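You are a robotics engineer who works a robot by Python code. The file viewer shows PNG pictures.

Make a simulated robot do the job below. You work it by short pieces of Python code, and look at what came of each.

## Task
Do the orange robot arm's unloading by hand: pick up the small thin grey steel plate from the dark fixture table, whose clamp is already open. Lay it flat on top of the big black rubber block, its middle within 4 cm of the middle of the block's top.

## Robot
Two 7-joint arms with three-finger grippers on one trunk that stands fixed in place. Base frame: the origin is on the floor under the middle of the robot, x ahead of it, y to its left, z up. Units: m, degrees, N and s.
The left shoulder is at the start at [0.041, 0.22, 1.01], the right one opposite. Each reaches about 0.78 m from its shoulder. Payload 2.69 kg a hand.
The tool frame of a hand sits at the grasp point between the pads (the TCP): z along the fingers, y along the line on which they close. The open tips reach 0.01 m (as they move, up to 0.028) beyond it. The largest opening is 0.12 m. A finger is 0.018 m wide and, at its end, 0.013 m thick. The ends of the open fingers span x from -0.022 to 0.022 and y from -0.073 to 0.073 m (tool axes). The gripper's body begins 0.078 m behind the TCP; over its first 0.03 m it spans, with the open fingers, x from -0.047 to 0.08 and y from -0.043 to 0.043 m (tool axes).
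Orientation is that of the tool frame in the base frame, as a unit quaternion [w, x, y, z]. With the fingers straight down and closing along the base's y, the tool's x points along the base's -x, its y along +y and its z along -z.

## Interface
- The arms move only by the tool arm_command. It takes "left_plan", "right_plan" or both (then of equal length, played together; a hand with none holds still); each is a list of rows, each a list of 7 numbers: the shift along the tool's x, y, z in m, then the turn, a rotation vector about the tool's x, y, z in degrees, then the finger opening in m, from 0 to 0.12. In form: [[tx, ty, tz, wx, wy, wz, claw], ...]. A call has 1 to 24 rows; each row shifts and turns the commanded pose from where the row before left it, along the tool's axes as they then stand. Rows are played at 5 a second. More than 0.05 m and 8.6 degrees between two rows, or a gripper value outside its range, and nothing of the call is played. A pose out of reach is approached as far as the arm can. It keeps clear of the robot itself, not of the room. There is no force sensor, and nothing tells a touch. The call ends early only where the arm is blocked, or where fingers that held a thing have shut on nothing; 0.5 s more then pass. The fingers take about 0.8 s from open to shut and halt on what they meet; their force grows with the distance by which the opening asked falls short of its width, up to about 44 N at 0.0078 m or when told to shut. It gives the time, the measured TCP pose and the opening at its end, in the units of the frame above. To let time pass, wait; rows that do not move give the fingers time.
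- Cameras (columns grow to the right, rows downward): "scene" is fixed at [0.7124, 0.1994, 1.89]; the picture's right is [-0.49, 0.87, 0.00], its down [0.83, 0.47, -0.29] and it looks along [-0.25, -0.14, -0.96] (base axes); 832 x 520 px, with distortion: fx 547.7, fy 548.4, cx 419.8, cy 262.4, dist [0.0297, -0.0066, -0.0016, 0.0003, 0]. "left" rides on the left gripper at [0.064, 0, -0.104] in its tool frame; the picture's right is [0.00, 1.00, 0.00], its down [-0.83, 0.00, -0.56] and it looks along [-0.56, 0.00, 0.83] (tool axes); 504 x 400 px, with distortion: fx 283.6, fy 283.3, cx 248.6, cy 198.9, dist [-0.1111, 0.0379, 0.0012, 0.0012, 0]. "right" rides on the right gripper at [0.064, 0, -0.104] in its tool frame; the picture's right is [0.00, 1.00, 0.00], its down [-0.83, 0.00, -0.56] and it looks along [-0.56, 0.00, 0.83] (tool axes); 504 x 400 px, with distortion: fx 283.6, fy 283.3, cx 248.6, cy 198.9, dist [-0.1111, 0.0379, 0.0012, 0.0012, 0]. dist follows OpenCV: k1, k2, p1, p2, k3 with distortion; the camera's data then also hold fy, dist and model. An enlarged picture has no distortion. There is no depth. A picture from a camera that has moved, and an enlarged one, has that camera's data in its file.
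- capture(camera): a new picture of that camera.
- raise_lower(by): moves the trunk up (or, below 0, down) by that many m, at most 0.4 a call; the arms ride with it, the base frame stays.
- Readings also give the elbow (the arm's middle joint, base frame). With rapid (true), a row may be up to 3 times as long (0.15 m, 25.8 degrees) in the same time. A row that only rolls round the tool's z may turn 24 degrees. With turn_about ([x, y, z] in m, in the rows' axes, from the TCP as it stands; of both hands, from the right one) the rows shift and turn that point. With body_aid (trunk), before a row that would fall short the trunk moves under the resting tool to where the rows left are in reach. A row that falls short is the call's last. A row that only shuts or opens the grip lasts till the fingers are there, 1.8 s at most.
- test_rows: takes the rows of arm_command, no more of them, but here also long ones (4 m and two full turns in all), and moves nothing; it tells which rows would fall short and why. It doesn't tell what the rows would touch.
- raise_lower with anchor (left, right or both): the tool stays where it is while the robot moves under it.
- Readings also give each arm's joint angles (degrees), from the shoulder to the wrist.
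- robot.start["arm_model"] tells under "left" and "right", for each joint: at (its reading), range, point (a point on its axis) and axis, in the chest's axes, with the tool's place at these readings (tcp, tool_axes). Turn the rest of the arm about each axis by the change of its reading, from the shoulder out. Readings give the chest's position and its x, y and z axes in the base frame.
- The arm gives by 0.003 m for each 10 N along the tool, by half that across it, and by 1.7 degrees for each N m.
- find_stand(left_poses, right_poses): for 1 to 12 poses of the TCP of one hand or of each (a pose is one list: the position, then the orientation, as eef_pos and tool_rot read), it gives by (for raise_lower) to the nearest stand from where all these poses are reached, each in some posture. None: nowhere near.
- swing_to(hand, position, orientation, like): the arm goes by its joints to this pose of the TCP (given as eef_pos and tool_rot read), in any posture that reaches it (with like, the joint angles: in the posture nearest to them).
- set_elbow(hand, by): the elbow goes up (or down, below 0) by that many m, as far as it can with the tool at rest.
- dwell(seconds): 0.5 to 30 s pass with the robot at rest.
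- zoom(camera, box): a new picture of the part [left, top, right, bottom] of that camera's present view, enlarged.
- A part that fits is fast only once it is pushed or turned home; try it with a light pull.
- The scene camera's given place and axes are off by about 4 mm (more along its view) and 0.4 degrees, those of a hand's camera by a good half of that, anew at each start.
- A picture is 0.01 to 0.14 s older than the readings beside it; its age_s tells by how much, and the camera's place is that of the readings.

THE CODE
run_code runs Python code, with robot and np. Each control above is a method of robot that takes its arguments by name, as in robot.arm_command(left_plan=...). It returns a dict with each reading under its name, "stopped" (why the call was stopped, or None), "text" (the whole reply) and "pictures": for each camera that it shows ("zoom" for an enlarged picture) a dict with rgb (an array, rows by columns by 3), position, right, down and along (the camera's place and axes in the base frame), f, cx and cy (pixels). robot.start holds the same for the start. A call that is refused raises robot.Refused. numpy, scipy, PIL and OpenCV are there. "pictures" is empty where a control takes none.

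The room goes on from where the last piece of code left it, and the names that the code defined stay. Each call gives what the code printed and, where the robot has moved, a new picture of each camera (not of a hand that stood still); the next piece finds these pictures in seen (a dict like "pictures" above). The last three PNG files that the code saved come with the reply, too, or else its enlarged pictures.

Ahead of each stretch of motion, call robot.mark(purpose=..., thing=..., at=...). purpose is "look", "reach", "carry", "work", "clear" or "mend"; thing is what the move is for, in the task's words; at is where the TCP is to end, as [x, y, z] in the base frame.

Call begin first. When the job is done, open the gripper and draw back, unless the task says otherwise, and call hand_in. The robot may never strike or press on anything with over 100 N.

Request:
begin()

```text
The code runs in /workdir/runs/start0.
time: 0.0
left_eef_pos: [0.3485, 0.2082, 1.0811]
left_tool_rot: [-0.001, 0.0, 1.0, 0.0]
left_gripper_width: 0.1198
left_joint angles: [169.6, 41.2, 69.3, 94.0, -46.5, -106.8, 51.4]
left_elbow: [0.1766, 0.3928, 1.2043]
right_eef_pos: [0.3289, -0.0994, 1.1233]
right_tool_rot: [0.0, 0.0, 1.0, 0.0]
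right_gripper_width: 0.12
right_joint angles: [169.6, 23.7, 76.9, 83.4, -38.6, -107.4, 61.7]
right_elbow: [0.1904, -0.311, 1.2411]
trunk travel left (down, up): [-0.377, 0.061]
chest position: [0.0219, 0.0011, 1.0161]
chest axes: [[0.929, -0.0004, -0.3701], [0.0004, 1.0, 0.0], [0.3701, -0.0001, 0.929]]
at 0 s; pictures: scene, right, left
```

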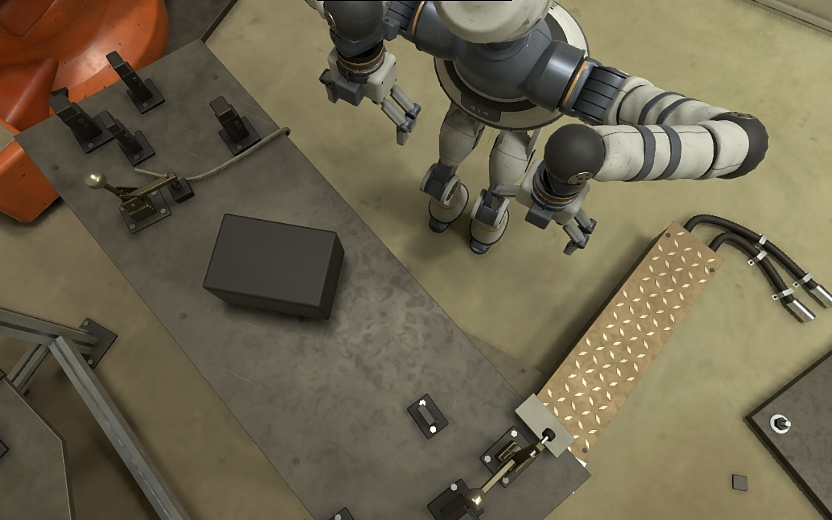

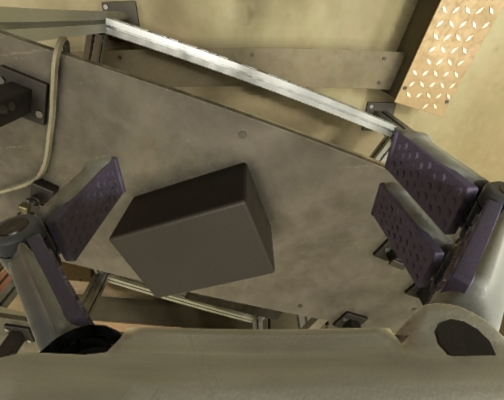

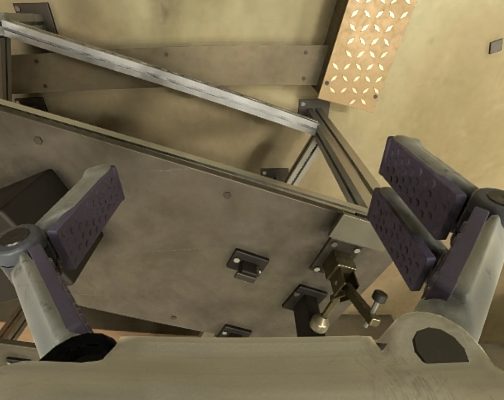

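```python
print(robot.start.keys())
for k,v in robot.start['pictures'].items():
    print(k,{a:b for a,b in v.items() if a!='rgb'})
print(robot.start['arm_model'])
z=robot.zoom(camera='scene',box=[440,370,620,520])
print(z['text'])
z2=robot.zoom(camera='left',box=[280,180,440,340])
print(z2['text'])
```

```text
dict_keys(['stopped', 'text', 'time', 'left_eef_pos', 'left_tool_rot', 'left_gripper_width', 'left_joint angles', 'left_elbow', 'right_eef_pos', 'right_tool_rot', 'right_gripper_width', 'right_joint angles', 'right_elbow', 'trunk travel left (down, up)', 'chest position', 'chest axes', 'pictures', 'arm_model'])
scene {'position': array([0.7124, 0.1994, 1.89  ]), 'right': array([-0.4902,  0.8716,  0.    ]), 'down': array([ 0.8343,  0.4692, -0.2894]), 'along': array([-0.2523, -0.1419, -0.9572]), 'f': 547.7, 'cx': 419.8, 'cy': 262.4, 'fy': 548.4, 'dist': array([ 0.0297, -0.0066, -0.0016,  0.0003,  0.    ]), 'model': 'radial', 'age_s': 0.078}
right {'position': array([ 0.2644, -0.0997,  1.2273]), 'right': array([-3.6e-03,  1.0e+00, -6.0e-04]), 'down': array([0.8309, 0.0033, 0.5564]), 'along': array([ 0.5565,  0.0015, -0.8309]), 'f': 283.6, 'cx': 248.6, 'cy': 198.9, 'fy': 283.3, 'dist': array([-0.1111,  0.0379,  0.0012,  0.0012,  0.    ]), 'model': 'radial', 'age_s': 0.043}
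left {'position': array([0.2842, 0.2085, 1.1862]), 'right': array([ 0.0043,  1.    , -0.0013]), 'down': array([ 0.8315, -0.0028,  0.5555]), 'along': array([ 0.5555, -0.0035, -0.8315]), 'f': 283.6, 'cx': 248.6, 'cy': 198.9, 'fy': 283.3, 'dist': array([-0.1111,  0.0379,  0.0012,  0.0012,  0.    ]), 'model': 'radial', 'age_s': 0.047}
{'left': {'at': [169.6, 41.24, 69.32, 93.98, -46.54, -106.78, 51.41], 'range': [[-66.0, 170.0], [-23.0, 147.0], [-147.0, 147.0], [2.0, 144.0], [-164.0, 164.0], [-115.0, 115.0], [-172.0, 172.0]], 'point': [[0.02, 0.1542, 0.0], [0.02, 0.2202, 0.0], [0.0319, 0.2778, 0.0646], [0.0725, 0.3923, 0.2307], [0.1158, 0.3452, 0.2949], [0.1977, 0.2085, 0.3844], [0.2181, 0.2085, 0.3334]], 'axis': [[0.0, -1.0, 0.0], [-0.9836, 0.0, 0.1806], [-0.1358, -0.6592, -0.7396], [0.8781, 0.2656, -0.3979], [-0.4482, 0.7476, -0.4902], [-0.7255, -0.6245, -0.2892], [-0.3707, 0.0006, 0.9288]], 'slides': [False, False, False, False, False, False, False], 'tcp': [0.2794, 0.2084, 0.1798], 'tool_axes': [[-0.9288, -0.0011, -0.3707], [-0.0008, 1.0, -0.0009], [0.3707, -0.0006, -0.9288]]}, 'right': {'at': [169.6, 23.7, 76.92, 83.42, -38.57, -107.37, 61.69], 'range': [[-66.0, 170.0], [-23.0, 147.0], [-147.0, 147.0], [2.0, 144.0], [-164.0, 164.0], [-115.0, 115.0], [-172.0, 172.0]], 'point': [[0.02, -0.1542, 0.0], [0.02, -0.2202, 0.0], [0.0344, -0.2553, 0.0787], [0.0765, -0.312, 0.272], [0.1068, -0.254, 0.3345], [0.1636, -0.1004, 0.4159], [0.1839, -0.1004, 0.3648]], 'axis': [[0.0, -1.0, 0.0], [0.9836, 0.0, -0.1806], [0.1653, -0.4019, 0.9006], [-0.9416, 0.2072, 0.2653], [0.3103, 0.84, 0.4452], [0.8177, -0.4747, 0.3257], [0.3701, 0.0002, -0.929]], 'slides': [False, False, False, False, False, False, False], 'tcp': [0.2451, -0.1004, 0.2111], 'tool_axes': [[-0.929, 0.0004, -0.3701], [0.0003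, 1.0, 0.0003], [0.3701, 0.0002, -0.929]]}}
3.48 times; it has an f, cx and cy of its own
2.32 times; it has an f, cx and cy of its own
at 0 s; pictures: 002_zoom.png, 003_zoom.png
```

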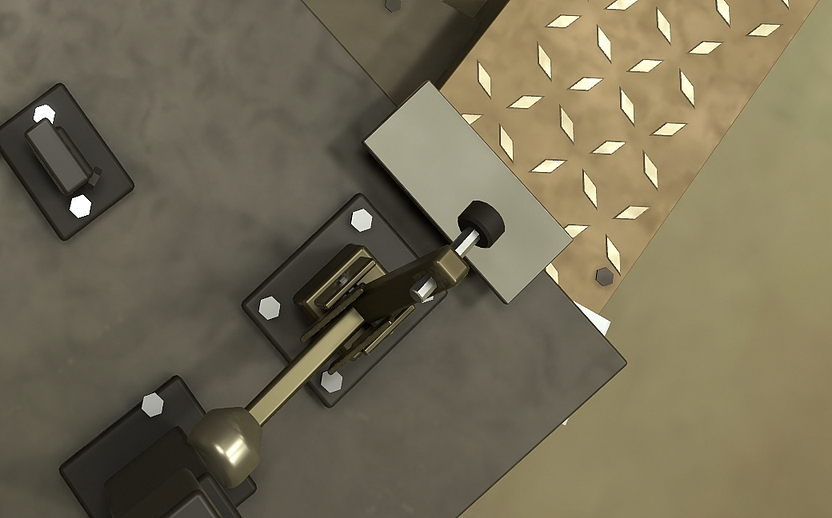

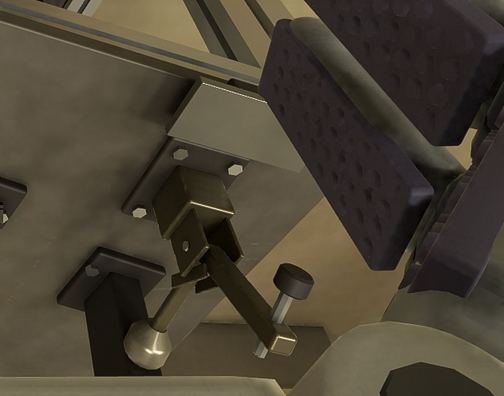

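```python
import cv2
from PIL import Image
def ray(p,u,v):
    if 'dist' in p and p.get('dist') is not None and np.any(p['dist']):
        K=np.array([[p['f'],0,p['cx']],[0,p.get('fy',p['f']),p['cy']],[0,0,1]])
        x,y=cv2.undistortPoints(np.array([[[u,v]]],float),K,np.array(p['dist'],float))[0,0]
    else:
        x=(u-p['cx'])/p['f']; y=(v-p['cy'])/p.get('fy',p['f'])
    d=x*np.array(p['right'])+y*np.array(p['down'])+np.array(p['along'])
    return np.array(p['position']),d/np.linalg.norm(d)
def proj(p,P):
    d=np.array(P,float)-p['position']
    c=np.array([d@p['right'],d@p['down'],d@p['along']])
    K=np.array([[p['f'],0,p['cx']],[0,p.get('fy',p['f']),p['cy']],[0,0,1]])
    ds=np.array(p['dist'],float) if p.get('dist') is not None else np.zeros(5)
    return cv2.projectPoints(c[None],np.zeros(3),np.zeros(3),K,ds)[0][0,0]
def tri(*rs):
    A=np.zeros((3,3));b=np.zeros(3)
    for o,d in rs:
        M=np.eye(3)-np.outer(d,d);A+=M;b+=M@o
    P=np.linalg.solve(A,b)
    return P,[np.linalg.norm(np.cross(P-o,d)) for o,d in rs]
def onz(r,z):
    o,d=r;return o+d*(z-o[2])/d[2]
zs=robot.zoom(camera='scene',box=[490,385,610,475])['pictures']['zoom']
zl=robot.zoom(camera='left',box=[315,195,405,275])['pictures']['zoom']
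zr=robot.zoom(camera='right',box=[330,100,504,300])['pictures']['zoom']
for z in (zs,zl,zr): print({a:b for a,b in z.items() if a!='rgb'},z['rgb'].shape)
```

```text
{'position': array([0.7124, 0.1994, 1.89  ]), 'right': array([-0.4902,  0.8716,  0.    ]), 'down': array([ 0.8343,  0.4692, -0.2894]), 'along': array([-0.2523, -0.1419, -0.9572]), 'f': 3169.6, 'cx': -334.3, 'cy': -706.7, 'age_s': 0.078} (518, 832, 3)
{'position': array([0.2842, 0.2085, 1.1862]), 'right': array([ 0.0043,  1.    , -0.0013]), 'down': array([ 0.8315, -0.0028,  0.5555]), 'along': array([ 0.5555, -0.0035, -0.8315]), 'f': 1351.0, 'cx': -293.5, 'cy': 19.4, 'age_s': 0.047} (396, 504, 3)
{'position': array([ 0.2644, -0.0997,  1.2273]), 'right': array([-3.6e-03,  1.0e+00, -6.0e-04]), 'down': array([0.8309, 0.0033, 0.5564]), 'along': array([ 0.5565,  0.0015, -0.8309]), 'f': 519.0, 'cx': -11.3, 'cy': 196.4, 'age_s': 0.043} (396, 504, 3)
at 0 s; pictures: 004_zoom.png, 005_zoom.png, 006_zoom.png
```

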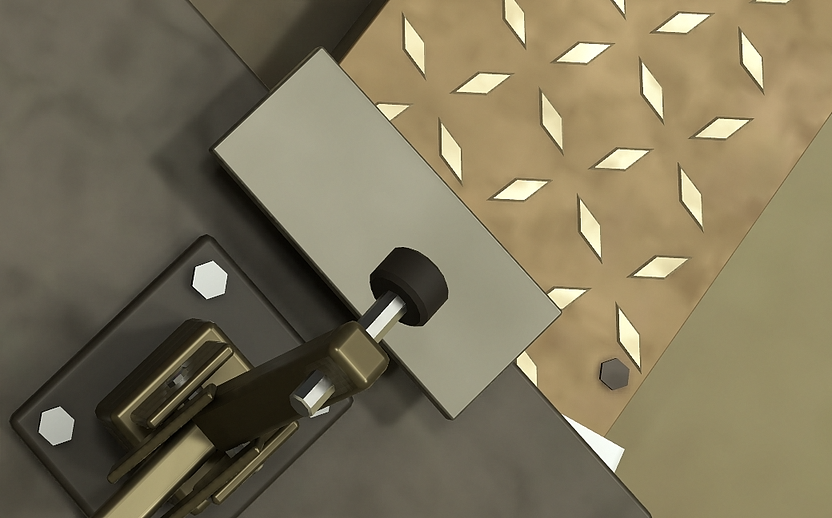

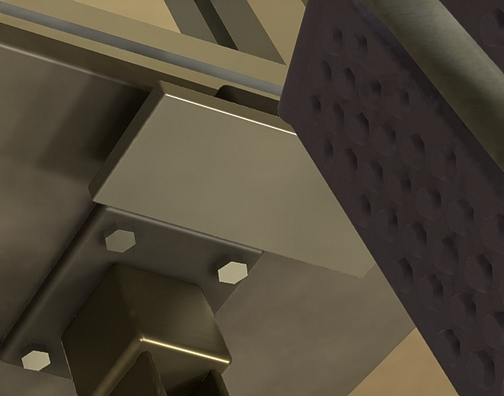

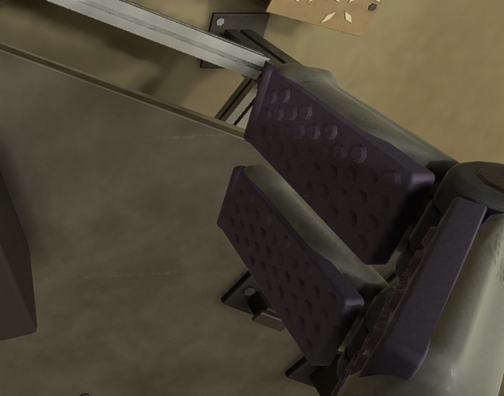

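```python
for n,a,b in [('A',(322,47),(165,95)),('B',(213,150),(95,201)),('C',(453,418),(364,277)),('bolt1',(210,279),(120,240)),('bolt2',(56,426),(36,360))]:
    print(n,tri(ray(zs,*a),ray(zl,*b)))
z1=z=None
zb=robot.zoom(camera='scene',box=[185,200,365,330])['pictures']['zoom']
zbr=robot.zoom(camera='right',box=[95,150,290,310])['pictures']['zoom']
zbl=robot.zoom(camera='left',box=[280,190,420,345])['pictures']['zoom']
```

```text
A (array([0.55163094, 0.355684  , 0.83159041]), [np.float64(0.0014443073437388943), np.float64(0.0014443073437388834)])
B (array([0.59795743, 0.33969899, 0.83102724]), [np.float64(0.0018371665705543428), np.float64(0.0018371665705542658)])
C (array([0.63377453, 0.44188984, 0.8319842 ]), [np.float64(0.0019201211227326033), np.float64(0.0019201211227328036)])
bolt1 (array([0.63280662, 0.35892764, 0.81329287]), [np.float64(0.001539007452574809), np.float64(0.0015390074525748667)])
bolt2 (array([0.69735681, 0.33610341, 0.81324424]), [np.float64(0.001593301702910134), np.float64(0.001593301702910253)])
at 0 s; pictures: 007_zoom.png, 008_zoom.png, 009_zoom.png
```

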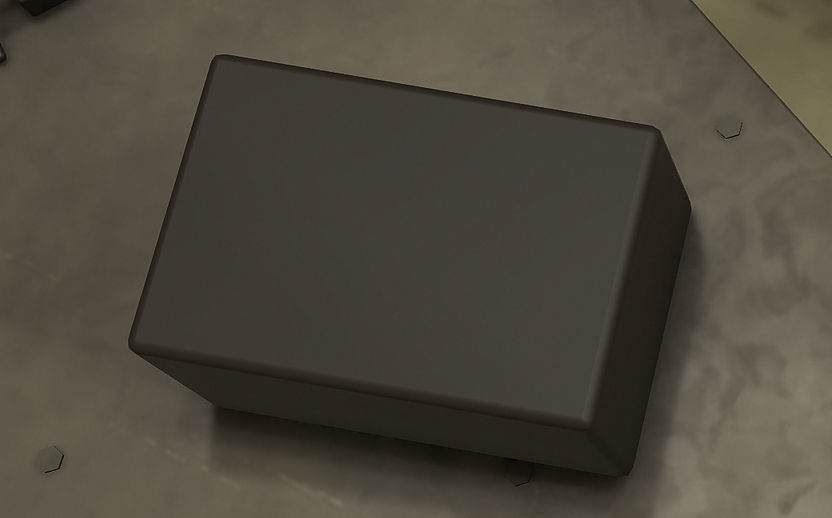

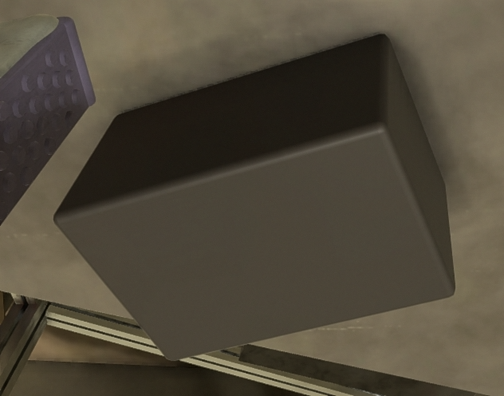

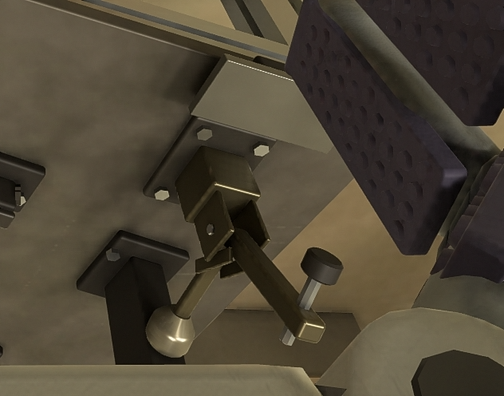

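```python
np.set_printoptions(precision=4,suppress=True)
T=[]
for n,a,b in [('b1',(216,56),(54,218)),('b2',(657,129),(383,127)),('b3',(588,426),(454,293)),('b4',(130,346),(172,360)),('b2low',(692,207),(386,35))]:
    P,e=tri(ray(zb,*a),ray(zbr,*b));print(n,P,e[0]);T.append(P)
print('block centre',np.mean(T[:4],0))
sc=robot.start['pictures']['scene'];lc=robot.start['pictures']['left'];rc=robot.start['pictures']['right']
print('tablebolt',tri(ray(zb,729,127),ray(rc,242,134),ray(lc,227,195)))
print('pad',tri(ray(zs,409,286),ray(zbl,321,266)))
print('armend',tri(ray(zs,358,355),ray(zbl,312,328)))
zs0=robot.zoom(camera='scene',box=[440,370,620,520])['pictures']['zoom']
print('ball',tri(ray(zs0,225,447),ray(zbl,170,333)))
for n,a in [('A',(322,47)),('B',(213,150)),('C',(453,418)),('D',(561,312))]:
    print(n,onz(ray(zs,*a),0.8315))
for zt in (0.80,):
  for a in [(187,0),(264,88),(517,366),(650,515)]:
    print('edge',onz(ray(zs,*a),zt))
  print('corner',onz(ray(zs0,627,362),zt))
z=robot.zoom(camera='left',box=[325,200,385,250])['pictures']['zoom']
im=(np.clip((z['rgb']/255.)**0.55,0,1)*255).astype(np.uint8)
Image.fromarray(im).resize((1008,792),Image.LANCZOS).save('a.png');zl2=z
z=robot.zoom(camera='scene',box=[495,385,595,465])['pictures']['zoom']
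im=(np.clip((z['rgb']/255.)**0.5,0,1)*255).astype(np.uint8)
Image.fromarray(im).save('b.png');zs2=z
```

```text
b1 [ 0.5531 -0.3158  0.9097] 0.002477165053721262
b2 [ 0.4805 -0.1084  0.9144] 0.004073527225960684
b3 [ 0.6177 -0.0604  0.9138] 0.003787750948553833
b4 [ 0.6904 -0.265   0.9136] 0.0027915375772963108
b2low [ 0.4807 -0.1073  0.798 ] 0.0035651196616236975
block centre [ 0.5854 -0.1874  0.9129]
tablebolt (array([ 0.4423, -0.0026,  0.9037]), [np.float64(0.0839961692444861), np.float64(0.11703087474384662), np.float64(0.185899244671066)])
pad (array([0.6159, 0.3905, 0.9399]), [np.float64(0.0012371384903745654), np.float64(0.0012371384903748176)])
armend (array([0.6413, 0.3825, 0.9618]), [np.float64(0.0020989234276384836), np.float64(0.002098923427638501)])
ball (array([0.7658, 0.3367, 0.8875]), [np.float64(0.0010040442440383721), np.float64(0.0010040442440383862)])
A [0.5521 0.3543 0.8315]
B [0.5985 0.3378 0.8315]
C [0.6345 0.4402 0.8315]
D [0.5888 0.4565 0.8315]
edge [0.5557 0.3126 0.8   ]
edge [0.5688 0.3479 0.8   ]
edge [0.6074 0.4587 0.8   ]
edge [0.6278 0.5152 0.8   ]
corner [0.6278 0.5157 0.8   ]
at 0 s; pictures: a.png, b.png
```

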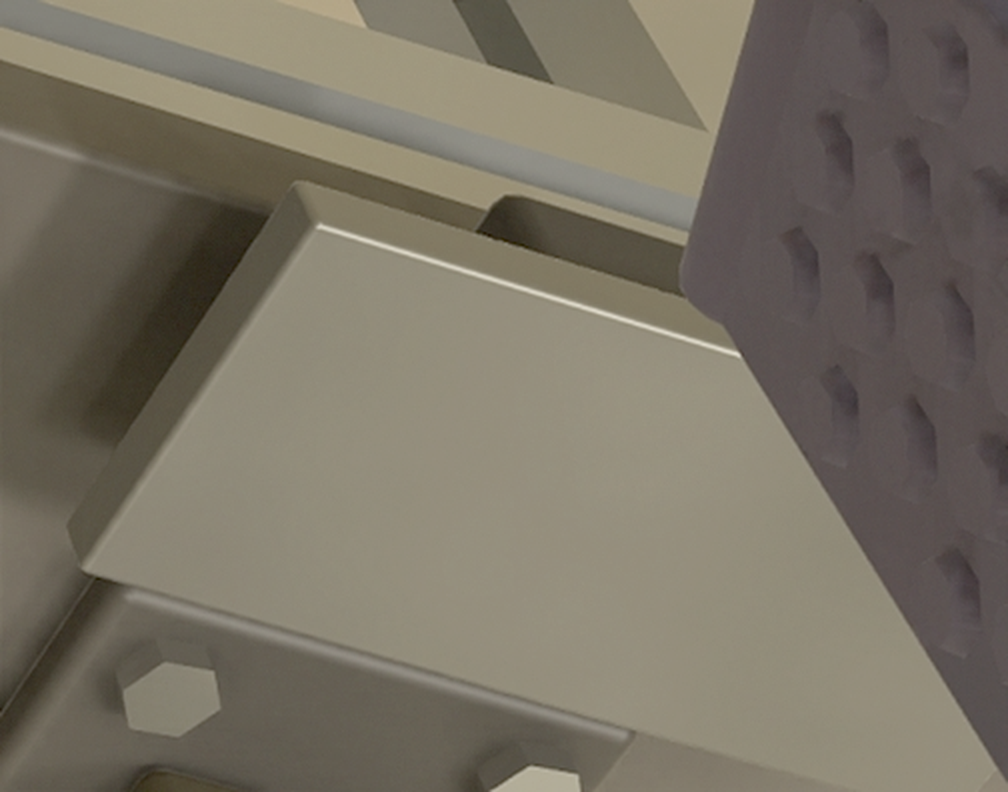

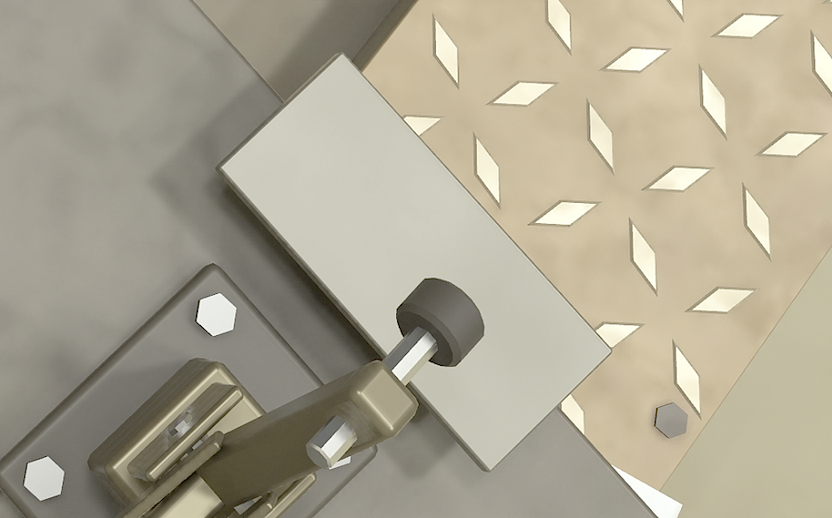

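```python
from scipy.spatial.transform import Rotation as Rot
def gam(z,fn,g=0.6,s=1):
    im=Image.fromarray((np.clip((z['rgb']/255.)**g,0,1)*255).astype(np.uint8))
    if s!=1: im=im.resize((int(im.width*s),int(im.height*s)),Image.LANCZOS)
    im.save(fn)
g1=robot.zoom(camera='scene',box=[485,150,625,265])['pictures']['zoom'];gam(g1,'a.png')
g2=robot.zoom(camera='scene',box=[305,35,445,155])['pictures']['zoom'];gam(g2,'b.png')
print('thickness',[onz(ray(zl2,319/2,226/2),0.8315)],[ (t,onz(ray(zl2,297/2,183/2),0.8315-t)) for t in (0.005,0.006,0.007,0.008)])
U=np.array([0.335,0.942,0]);U/=np.linalg.norm(U);N=np.array([U[1],-U[0],0]);Z=np.array([0,0,1.])
PC=np.array([0.5932,0.3985,0.8315]);BC=np.array([0.5854,-0.1874,0.913])
def Rof(yaw,tilt):
    R0=np.diag([-1.,1,-1])
    return Rot.from_euler('z',yaw,degrees=True).as_matrix()@Rot.from_euler('y',-tilt,degrees=True).as_matrix()@R0
def q(R):
    x=Rot.from_matrix(R).as_quat();return [x[3],x[0],x[1],x[2]]
def Rq(w): return Rot.from_quat([w[1],w[2],w[3],w[0]]).as_matrix()
yaw0=np.degrees(np.arctan2(N[1],N[0]));print(yaw0,Rof(yaw0,25))
for t in (20,25,30):
    pk=list(PC+[-0.01,0,0.01])+q(Rof(yaw0,t))
    print(t,'pick',robot.find_stand(left_poses=[pk])['text'])
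    for yw in (-20,-40):
        pl=list(BC+[-0.01,0.005,0.025])+q(Rof(yw,t-5))
        print(t,yw,'both',robot.find_stand(left_poses=[pk,pl])['text'])
```

```text
thickness [array([0.5513, 0.3575, 0.8315])] [(0.005, array([0.5495, 0.3563, 0.8265])), (0.006, array([0.5503, 0.3567, 0.8255])), (0.007, array([0.551 , 0.3571, 0.8245])), (0.008, array([0.5518, 0.3576, 0.8235]))]
-19.57672556524398 [[-0.8539  0.3351  0.3982]
 [ 0.3037  0.9422 -0.1416]
 [-0.4226  0.     -0.9063]]
20 pick by: 0.0
20 -20 both by: None
20 -40 both by: None
25 pick by: 0.0
25 -20 both by: None
25 -40 both by: None
30 pick by: 0.0
30 -20 both by: None
30 -40 both by: None
at 0 s; pictures: scene, a.png, b.png
```

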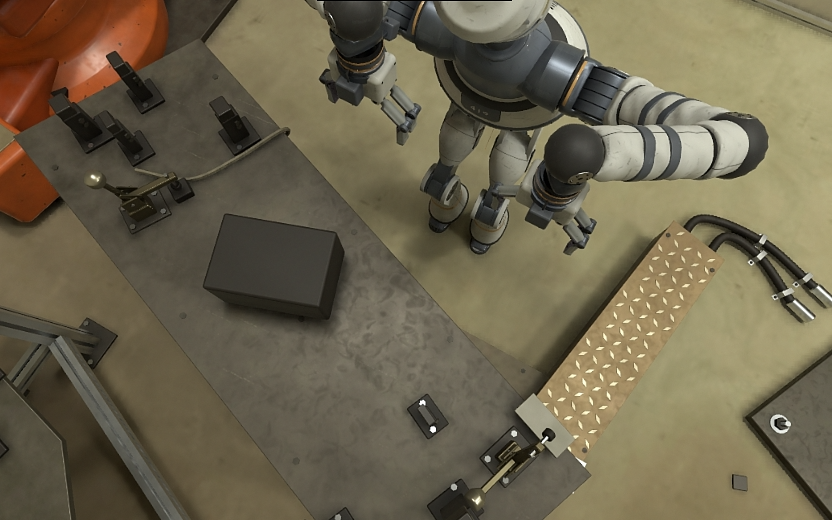

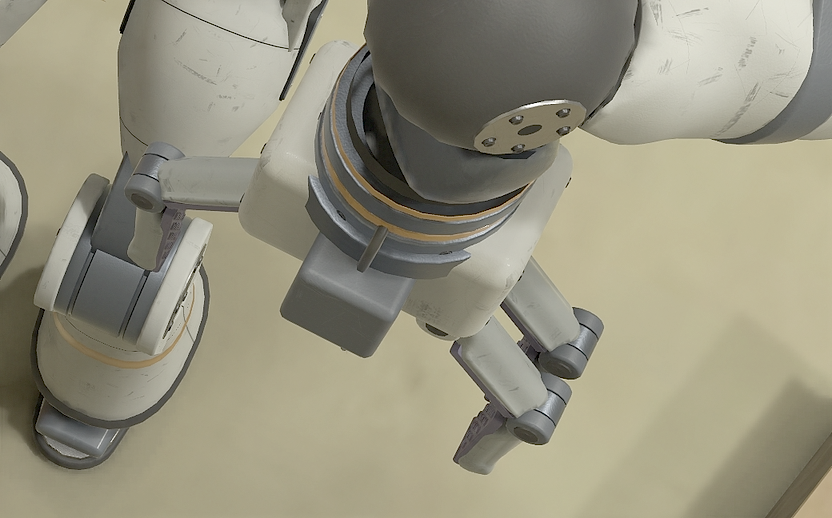

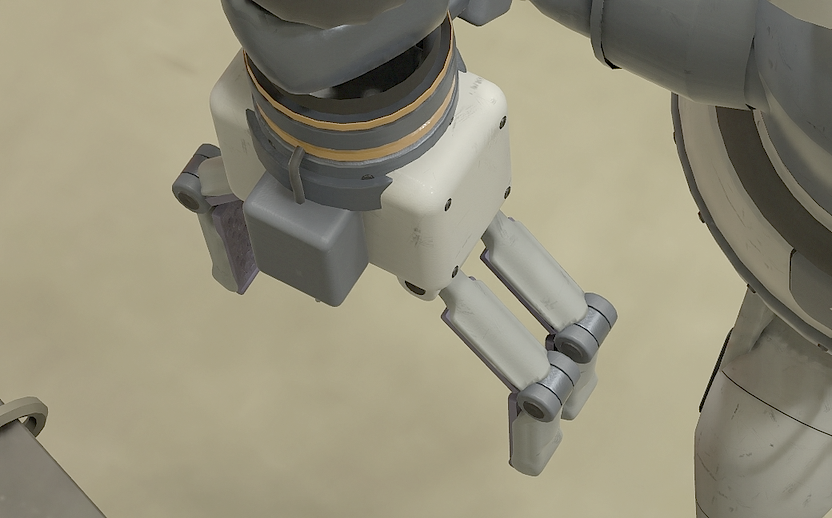

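```python
S=robot.start
pL=np.array(S['left_eef_pos']);pR=np.array(S['right_eef_pos'])
R0=np.diag([-1.,1,-1])
def hand_tri(a,b):
    o1,d1=ray(g1,*a);o2,d2=ray(g2,*b)
    P,e=tri((o1-pL,d1),(o2-pR,d2));return R0.T@P,e[0]
for n,a,b in [('box top +y',(388,314),(324,250)),('box top -y',(301,270),(243,207)),('box low +y',(367,357),(337,306)),('nub',(345,349),(318,301)),('knuckle',(528,433),(533,408)),('tip',(487,473),(533,476))]:
    print(n,hand_tri(a,b))
for t in (15,20,25,30,35,40,45,50,60):
    out=[]
    for off in (0,0.015,0.03):
        for yw in (-38,):
            d=np.array([np.cos(np.radians(yw)),np.sin(np.radians(yw)),0])
            pl=list(BC-d*(off+0.01)+[0,0,0.02])+q(Rof(yw,t))
            out.append(robot.find_stand(left_poses=[pl])['text'])
    print(t,out)
```

```text
box top +y (array([-0.0497,  0.0102, -0.1255]), np.float64(0.0014514007932986434))
box top -y (array([-0.0507, -0.0182, -0.1285]), np.float64(0.0011543985132200882))
box low +y (array([-0.0512,  0.0116, -0.0965]), np.float64(0.0005911898552788818))
nub (array([-0.0516,  0.0046, -0.0948]), np.float64(0.000765264305183101))
knuckle (array([-0.0288,  0.0696, -0.0494]), np.float64(0.0008292803701351991))
tip (array([-0.0287,  0.0682, -0.0023]), np.float64(0.0014306264260701607))
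15 ['by: None', 'by: None', 'by: None']
20 ['by: None', 'by: None', 'by: None']
25 ['by: None', 'by: None', 'by: None']
30 ['by: None', 'by: None', 'by: None']
35 ['by: None', 'by: None', 'by: 0.0']
40 ['by: None', 'by: 0.0', 'by: 0.0']
45 ['by: 0.0', 'by: 0.0', 'by: 0.0']
50 ['by: 0.0', 'by: 0.0', 'by: 0.0']
60 ['by: 0.0', 'by: 0.0', 'by: 0.0']
at 0 s; pictures: scene
```

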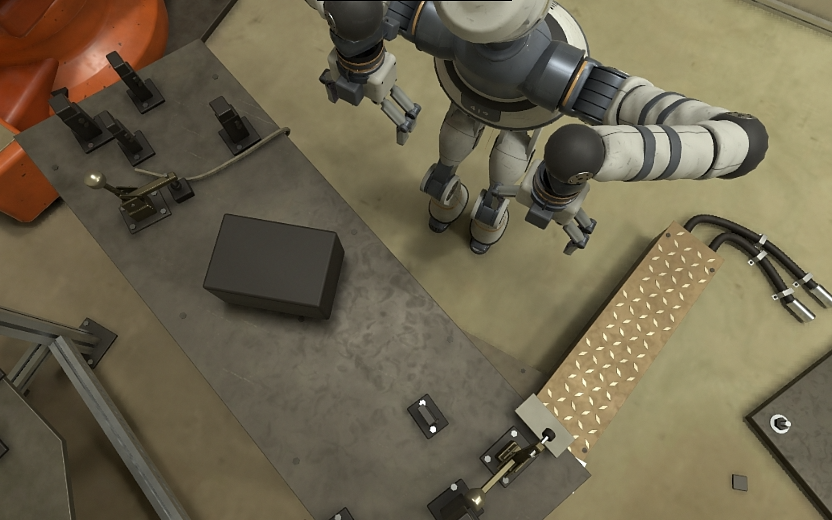

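```python
f1=robot.zoom(camera='left',box=[20,150,150,280])['pictures']['zoom'];gam(f1,'a.png',0.6,2)
f2=robot.zoom(camera='left',box=[350,120,504,300])['pictures']['zoom'];gam(f2,'b.png',0.6,2)
print('rest corner',onz(ray(zl2,250,99),0.80))
def rows_between(poses,grips):
    rows=[]
    for (p0,Ra),(p1,Rb),g in zip(poses[:-1],poses[1:],grips):
        rows.append([float(x) for x in list(Ra.T@(p1-p0))+list(np.degrees(Rot.from_matrix(Ra.T@Rb).as_rotvec()))+[g]])
    return rows
Rg=Rof(yaw0,45)
RL=Rq(S['left_tool_rot'])
pg=PC+[0,0,0.015]
ps=[(pL,RL),(pg-0.1*Rg[:,2],Rg),(pg,Rg),(pg-0.08*Rg[:,2]+[0,0,0.03],Rg),(np.array([0.54,0.15,0.98]),Rof(-28,45)),(BC+[-0.01,0.008,0.06],Rof(-38,45)),(BC+[-0.01,0.008,0.025],Rof(-38,45))]
lr=rows_between(ps,[0.12]*6)
rr=[[0.05,-0.16,0,0,0,0,0.12]]+[[0,0,0,0,0,0,0.12]]*5
print(robot.test_rows(left_plan=lr)['text'])
print(robot.test_rows(left_plan=lr,right_plan=rr)['text'])
```

```text
rest corner [0.5712 0.3899 0.8   ]
every row is in reach
right hand would fall short: row 1, 2, 3, 4, 5, 6 (row 1: joint 1, 6 at its end (1 is at the shoulder); short by 0.068 m and 0.0 degrees; another posture of the arm reaches the last pose; with body_aid the robot looks for a place from which the rows are in reach)
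at 0 s; pictures: scene, a.png, b.png
```

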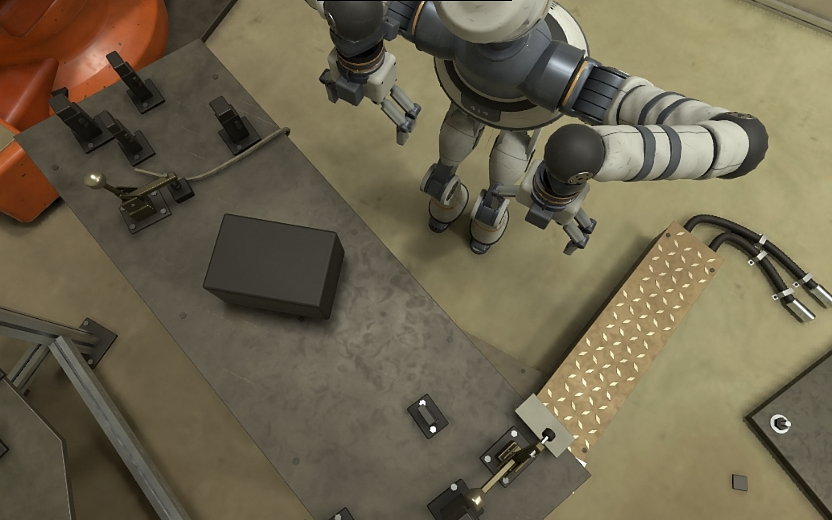

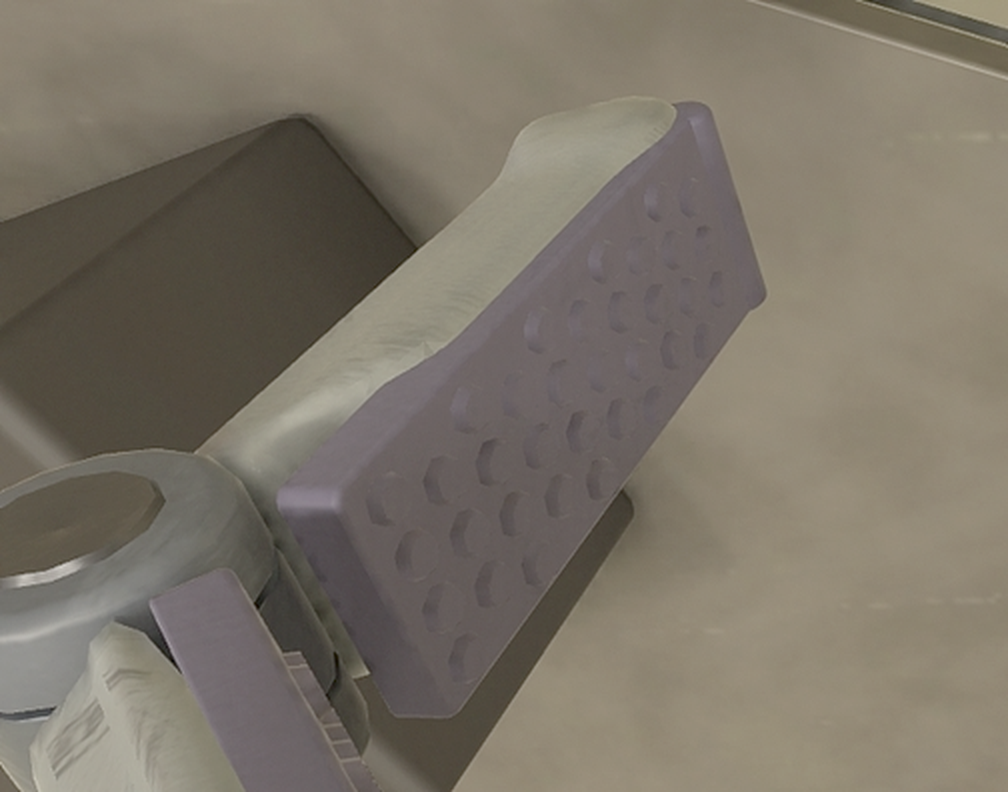

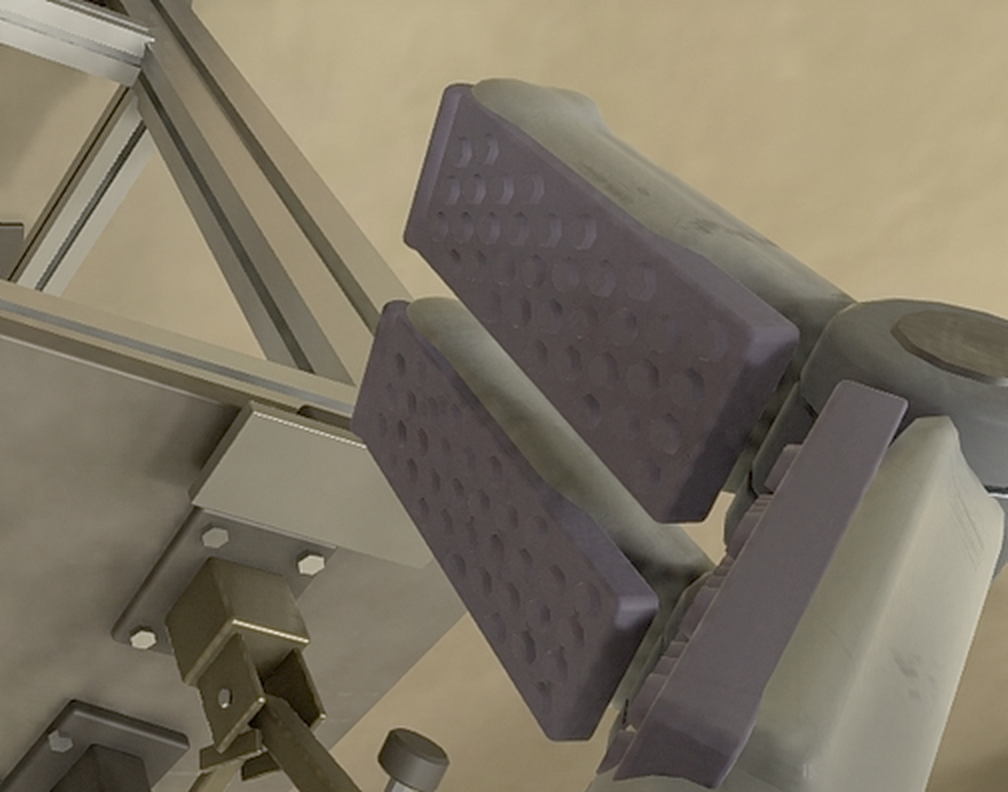

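```python
def tool_pt(pic,p,R,u,v,y):
    o,d=ray(pic,u,v);o=R.T@(o-p);d=R.T@d
    return o+d*(y-o[1])/d[1]
for n,pic,a,y in [('single tip +x',f1,(708,103),-0.06),('single tip -x',f1,(767,298),-0.06),('single base +x',f1,(338,500),-0.06),('single base -x',f1,(455,720),-0.06),
  ('low tip +x',f2,(445,86),0.06),('low tip -x',f2,(403,241),0.06),('low base +x',f2,(752,335),0.06),('low base -x',f2,(660,525),0.06),('up tip +x',f2,(385,303),0.06),('up tip -x',f2,(351,430),0.06),('up base+x',f2,(618,602),0.06),('up base-x',f2,(549,741),0.06)]:
    print(n,tool_pt(pic,pL,RL,a[0]/2,a[1]/2,y))
RR=Rq(S['right_tool_rot'])
for tgt,yw,tl in [([0.33,-0.26,1.10],0,0),([0.31,-0.27,1.08],0,0),([0.31,-0.27,1.10],-15,10),([0.30,-0.28,1.07],-20,0),([0.33,-0.28,1.12],-20,15)]:
    rr=rows_between([(pR,RR),(np.array(tgt),Rof(yw,tl))],[0.12])+[[0,0,0,0,0,0,0.12]]*5
    print(tgt,yw,tl,robot.test_rows(left_plan=lr,right_plan=rr)['text'])
for a in [(225,105),(205,42),(287,132),(115,58)]:
    print(a,onz(ray(sc,*a),0.8),onz(ray(sc,*a),0.9))
```

```text
single tip +x [ 0.0081 -0.06    0.0065]
single tip -x [-0.01   -0.06    0.0064]
single base +x [ 0.0091 -0.06   -0.041 ]
single base -x [-0.0078 -0.06   -0.041 ]
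low tip +x [0.0204 0.06   0.0088]
low tip -x [0.0027 0.06   0.0082]
low base +x [ 0.0217  0.06   -0.0398]
low base -x [ 0.0048  0.06   -0.0402]
up tip +x [-0.0054  0.06    0.0082]
up tip -x [-0.0233  0.06    0.0075]
up base+x [-0.0036  0.06   -0.04  ]
up base-x [-0.0206  0.06   -0.0402]
[0.33, -0.26, 1.1] 0 0 right hand would fall short: row 1, 2, 3, 4, 5, 6 (row 1: joint 1, 6 at its end (1 is at the shoulder); short by 0.008 m and 0.0 degrees; another posture of the arm reaches the last pose; with body_aid the robot looks for a place from which the rows are in reach)
[0.31, -0.27, 1.08] 0 0 every row is in reach
[0.31, -0.27, 1.1] -15 10 right hand would fall short: row 1, 2, 3, 4, 5, 6 (row 1: joint 1, 6 at its end (1 is at the shoulder); short by 0.01 m and 1.0 degrees; another posture of the arm reaches the last pose; with body_aid the robot looks for a place from which the rows are in reach)
[0.3, -0.28, 1.07] -20 0 right hand would fall short: row 1, 2, 3, 4, 5, 6 (row 1: joint 1, 6 at its end (1 is at the shoulder); short by 0.005 m and 0.0 degrees; another posture of the arm reaches the last pose; with body_aid the robot looks for a place from which the rows are in reach)
[0.33, -0.28, 1.12] -20 15 right hand would fall short: row 1, 2, 3, 4, 5, 6 (row 1: joint 1, 6 at its end (1 is at the shoulder); short by 0.028 m and 4.0 degrees; another posture of the arm reaches the last pose; with body_aid the robot looks for a place from which the rows are in reach)
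(225, 105) [ 0.3178 -0.5278  0.8   ] [ 0.354  -0.4611  0.9   ]
(205, 42) [ 0.203  -0.6641  0.8   ] [ 0.2498 -0.5848  0.9   ]
(287, 132) [ 0.306  -0.3691  0.8   ] [ 0.3433 -0.3169  0.9   ]
(115, 58) [ 0.3417 -0.817   0.8   ] [ 0.3757 -0.7238  0.9   ]
at 0 s; pictures: scene
```

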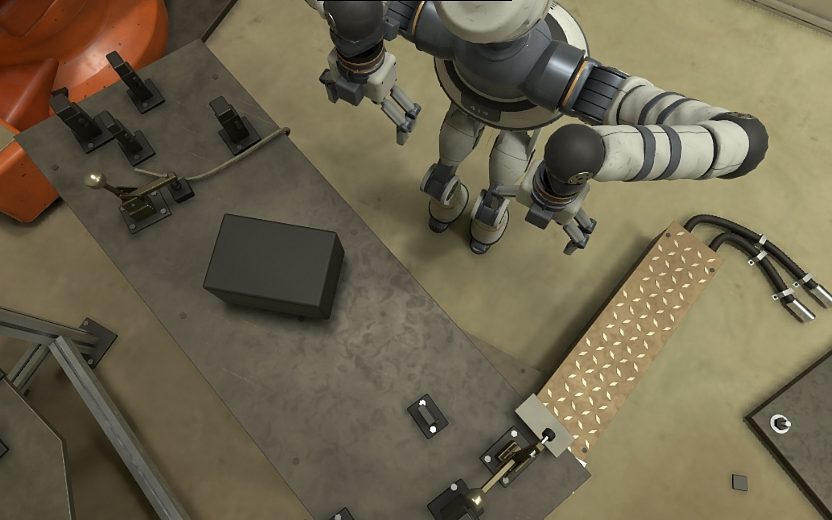

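```python
from scipy.spatial.transform import Slerp
def ease(n):
    t=np.linspace(0,1,n+1);return 0.3*t+0.7*(0.5-0.5*np.cos(np.pi*t))
def line(a,b,n):
    sl=Slerp([0,1],Rot.from_matrix([a[1],b[1]]))
    return [(a[0]+(b[0]-a[0])*s,sl(min(s,1)).as_matrix()) for s in ease(n)]
pg=PC+[0,0,0.009]-0.004*N
pre=(pg-0.075*Rg[:,2],Rg)
n=11
lp=rows_between(line((pL,RL),pre,n),[0.12]*n)
Rside=(np.array([0.31,-0.27,1.07]),RR)
rp=rows_between(line((pR,RR),Rside,n),[0.12]*n)
print(np.linalg.norm(np.array(lp)[:,:3],axis=1).max(),np.linalg.norm(np.array(lp)[:,3:6],axis=1).max())
t=robot.test_rows(left_plan=lp,right_plan=rp)['text'];print(t)
if t.startswith('every'):
    robot.mark(purpose='reach',thing='small thin grey steel plate',at=[float(x) for x in pre[0]])
    r=robot.arm_command(left_plan=lp,right_plan=rp);print(r['text']);cmd=pre
    print(pre[0],q(Rg))
```

```text
0.043125202118309794 6.21456148259921
every row is in reach
time: 2.8
left_eef_pos: [0.5393, 0.4174, 0.8944]
left_tool_rot: [0.378, 0.157, 0.91, -0.065]
left_gripper_width: 0.1198
left_joint angles: [137.2, 77.9, 67.3, 90.9, -77.7, -47.5, -10.2]
left_elbow: [0.1238, 0.4994, 1.0343]
right_eef_pos: [0.3095, -0.271, 1.0696]
right_tool_rot: [0.0, 0.0, 1.0, 0.001]
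right_gripper_width: 0.12
right_joint angles: [169.1, 55.8, 75.7, 103.5, -49.9, -114.5, 52.7]
right_elbow: [0.1484, -0.445, 1.1635]
left joints allow a turn about the tool's z of: [160.0, -180.0]
right joints allow a turn about the tool's z of: [120.0, -220.0]
trunk travel left (down, up): [-0.377, 0.061]
chest position: [0.0228, -0.0004, 1.0161]
chest axes: [[0.9284, 0.0, -0.3717], [0.0, 1.0, 0.0], [0.3717, 0.0, 0.9284]]
[0.5395 0.4176 0.8935] [np.float64(0.37711249879221576), np.float64(0.15706816034030793), np.float64(0.9104301091245748), np.float64(-0.06505976222994744)]
at 3 s; pictures: scene, right, left
```

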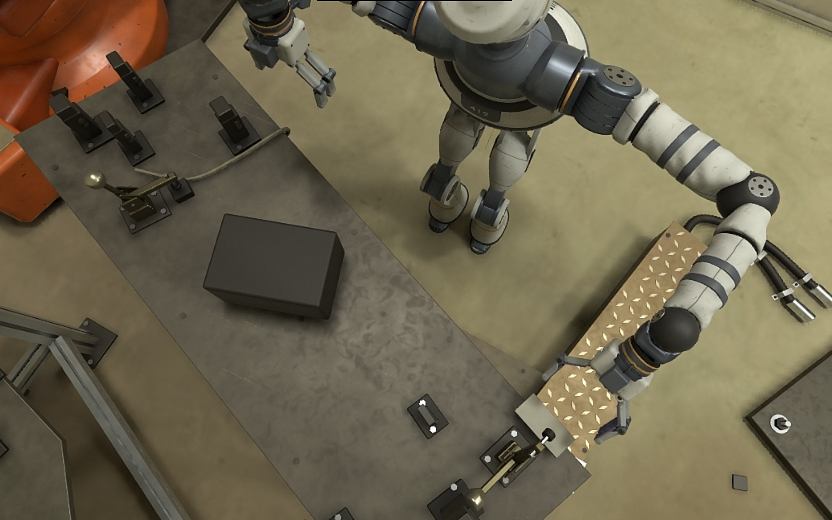

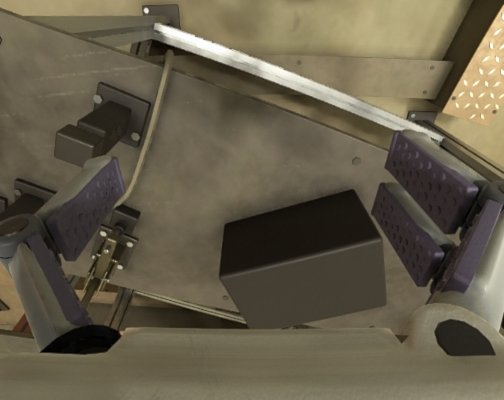

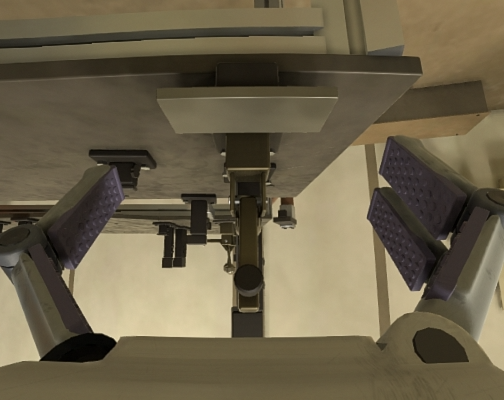

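```python
r1=r
n1=robot.zoom(camera='left',box=[145,65,245,145])['pictures']['zoom'];gam(n1,'a.png',0.7,2)
n2=robot.zoom(camera='left',box=[255,65,355,145])['pictures']['zoom'];gam(n2,'b.png',0.7,2)
br2=robot.zoom(camera='right',box=[205,180,400,335])['pictures']['zoom'];gam(br2,'c.png',0.6,2)
```

```text
at 3 s; pictures: a.png, b.png, c.png
```

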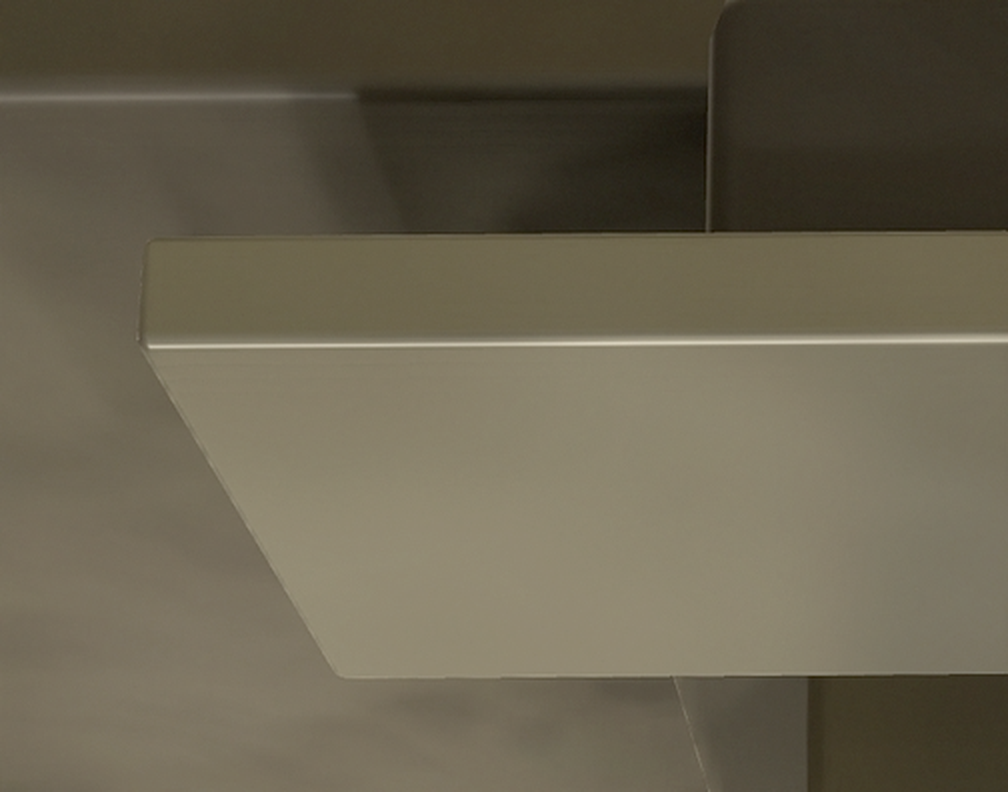

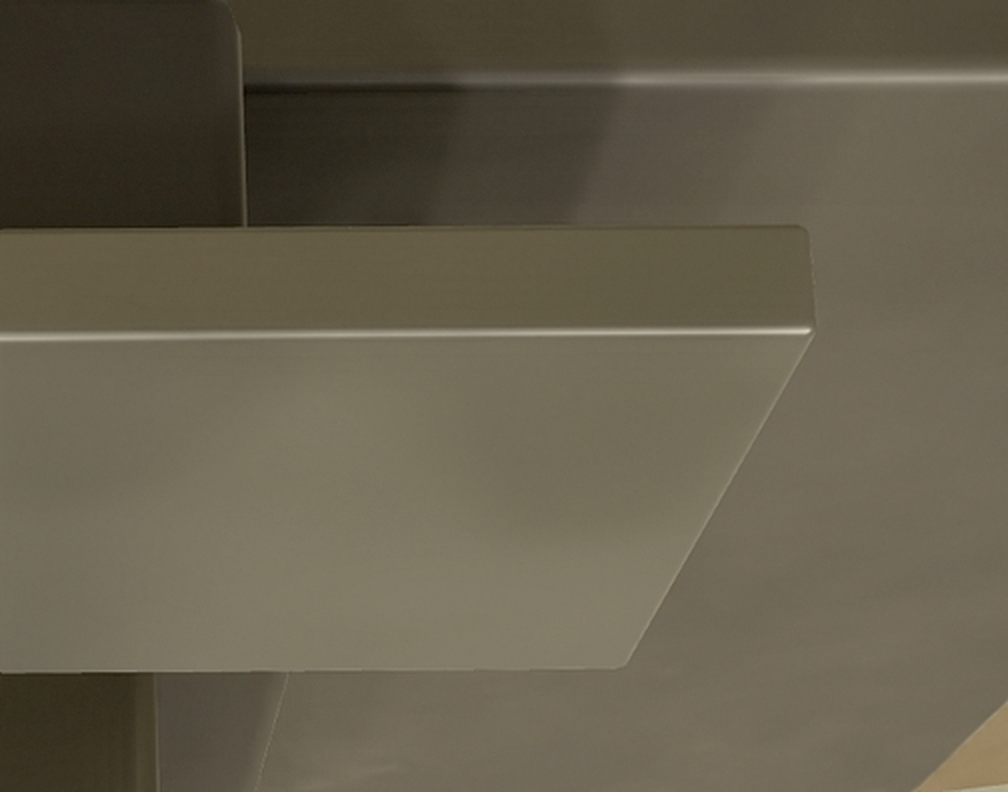

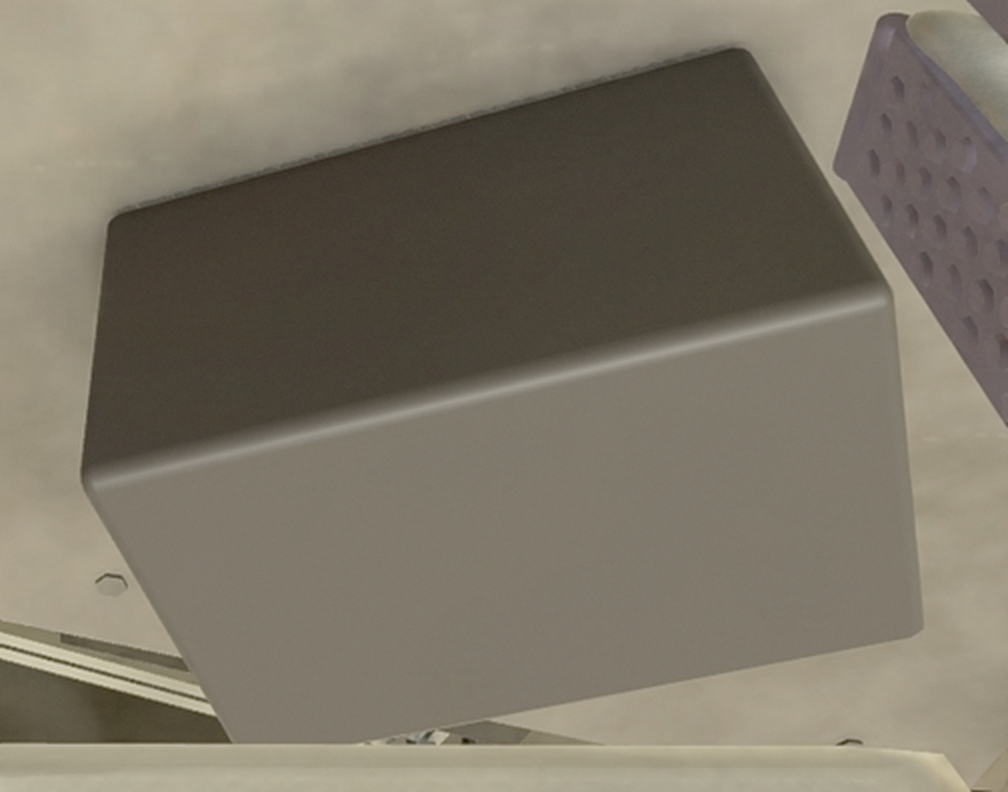

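```python
from scipy.optimize import least_squares
# corner signs (u,n,top)
obs=[(n1,(138/2,348/2),(-1,-1,0),1),(n1,(145/2,238/2),(-1,-1,1),1),(n1,(337/2,679/2),(-1,1,0),1),
     (n2,(817/2,332/2),(1,-1,0),1),(n2,(809/2,225/2),(1,-1,1),1),(n2,(626/2,668/2),(1,1,0),1),
     (zl2,(317/2,226/2),(-1,-1,0),0.4),(zl2,(297/2,181/2),(-1,-1,1),0.4),(zl2,(83/2,574/2),(-1,1,0),0.4),(zl,(364,277),(1,1,0),0.4)]
sobs=[((321,45),(-1,-1,0)),((211,150),(-1,1,0)),((453,420),(1,1,0)),((563,312),(1,-1,0))]
def corner(x,s):
    a=np.radians(x[3]);nn=np.array([np.cos(a),np.sin(a),0]);uu=np.array([-np.sin(a),np.cos(a),0])
    return x[:3]+uu*s[0]*x[4]/2+nn*s[1]*x[5]/2-Z*s[2]*x[6]
def res(x):
    o=[]
    for p,uv,s,w in obs:
        a,d=ray(p,*uv);o+=list(w*np.cross(corner(x,s)-a,d))
    for uv,s in sobs:
        a,d=ray(zs,*uv);o+=list(np.cross(corner(x,s)+[x[7],x[8],0]-a,d))
    o+=[0.05*x[7],0.05*x[8]]
    return np.array(o)*1000
f=least_squares(res,[*PC,yaw0,0.11,0.05,0.008,0,0]);X=f.x;print(X,np.abs(f.fun).max())
for n_,a,b,c in [('b1',(216,56),(54,218),(85/2,483/2)),('b2',(657,129),(383,127),(884/2,298/2)),('b3',(588,426),(454,293),(920/2,633/2)),('b2low',(692,207),(386,35),(744/2,50/2))]:
    print(n_,tri(ray(zbr,*b),ray(br2,*c)),tri(ray(zb,*a),ray(zbr,*b),ray(br2,*c))[0])
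```

```text
[  0.5915   0.3993   0.8314 -19.4573   0.1091   0.0495   0.0075   0.002
  -0.0021] 0.48601465323803167
b1 (array([ 0.5431, -0.306 ,  0.9206]), [np.float64(0.0005287249419492848), np.float64(0.000528724941949565)]) [ 0.5521 -0.3114  0.9137]
b2 (array([ 0.4766, -0.1048,  0.9189]), [np.float64(0.0008939933593562155), np.float64(0.0008939933593560742)]) [ 0.4794 -0.1067  0.9175]
b3 (array([ 0.6109, -0.058 ,  0.9193]), [np.float64(0.0010584049229652947), np.float64(0.0010584049229651477)]) [ 0.6164 -0.0588  0.9165]
b2low (array([ 0.476, -0.104,  0.805]), [np.float64(0.0003401035515374669), np.float64(0.0003401035515374138)]) [ 0.4796 -0.1054  0.8016]
at 3 s; pictures: none, as the robot has not moved
```

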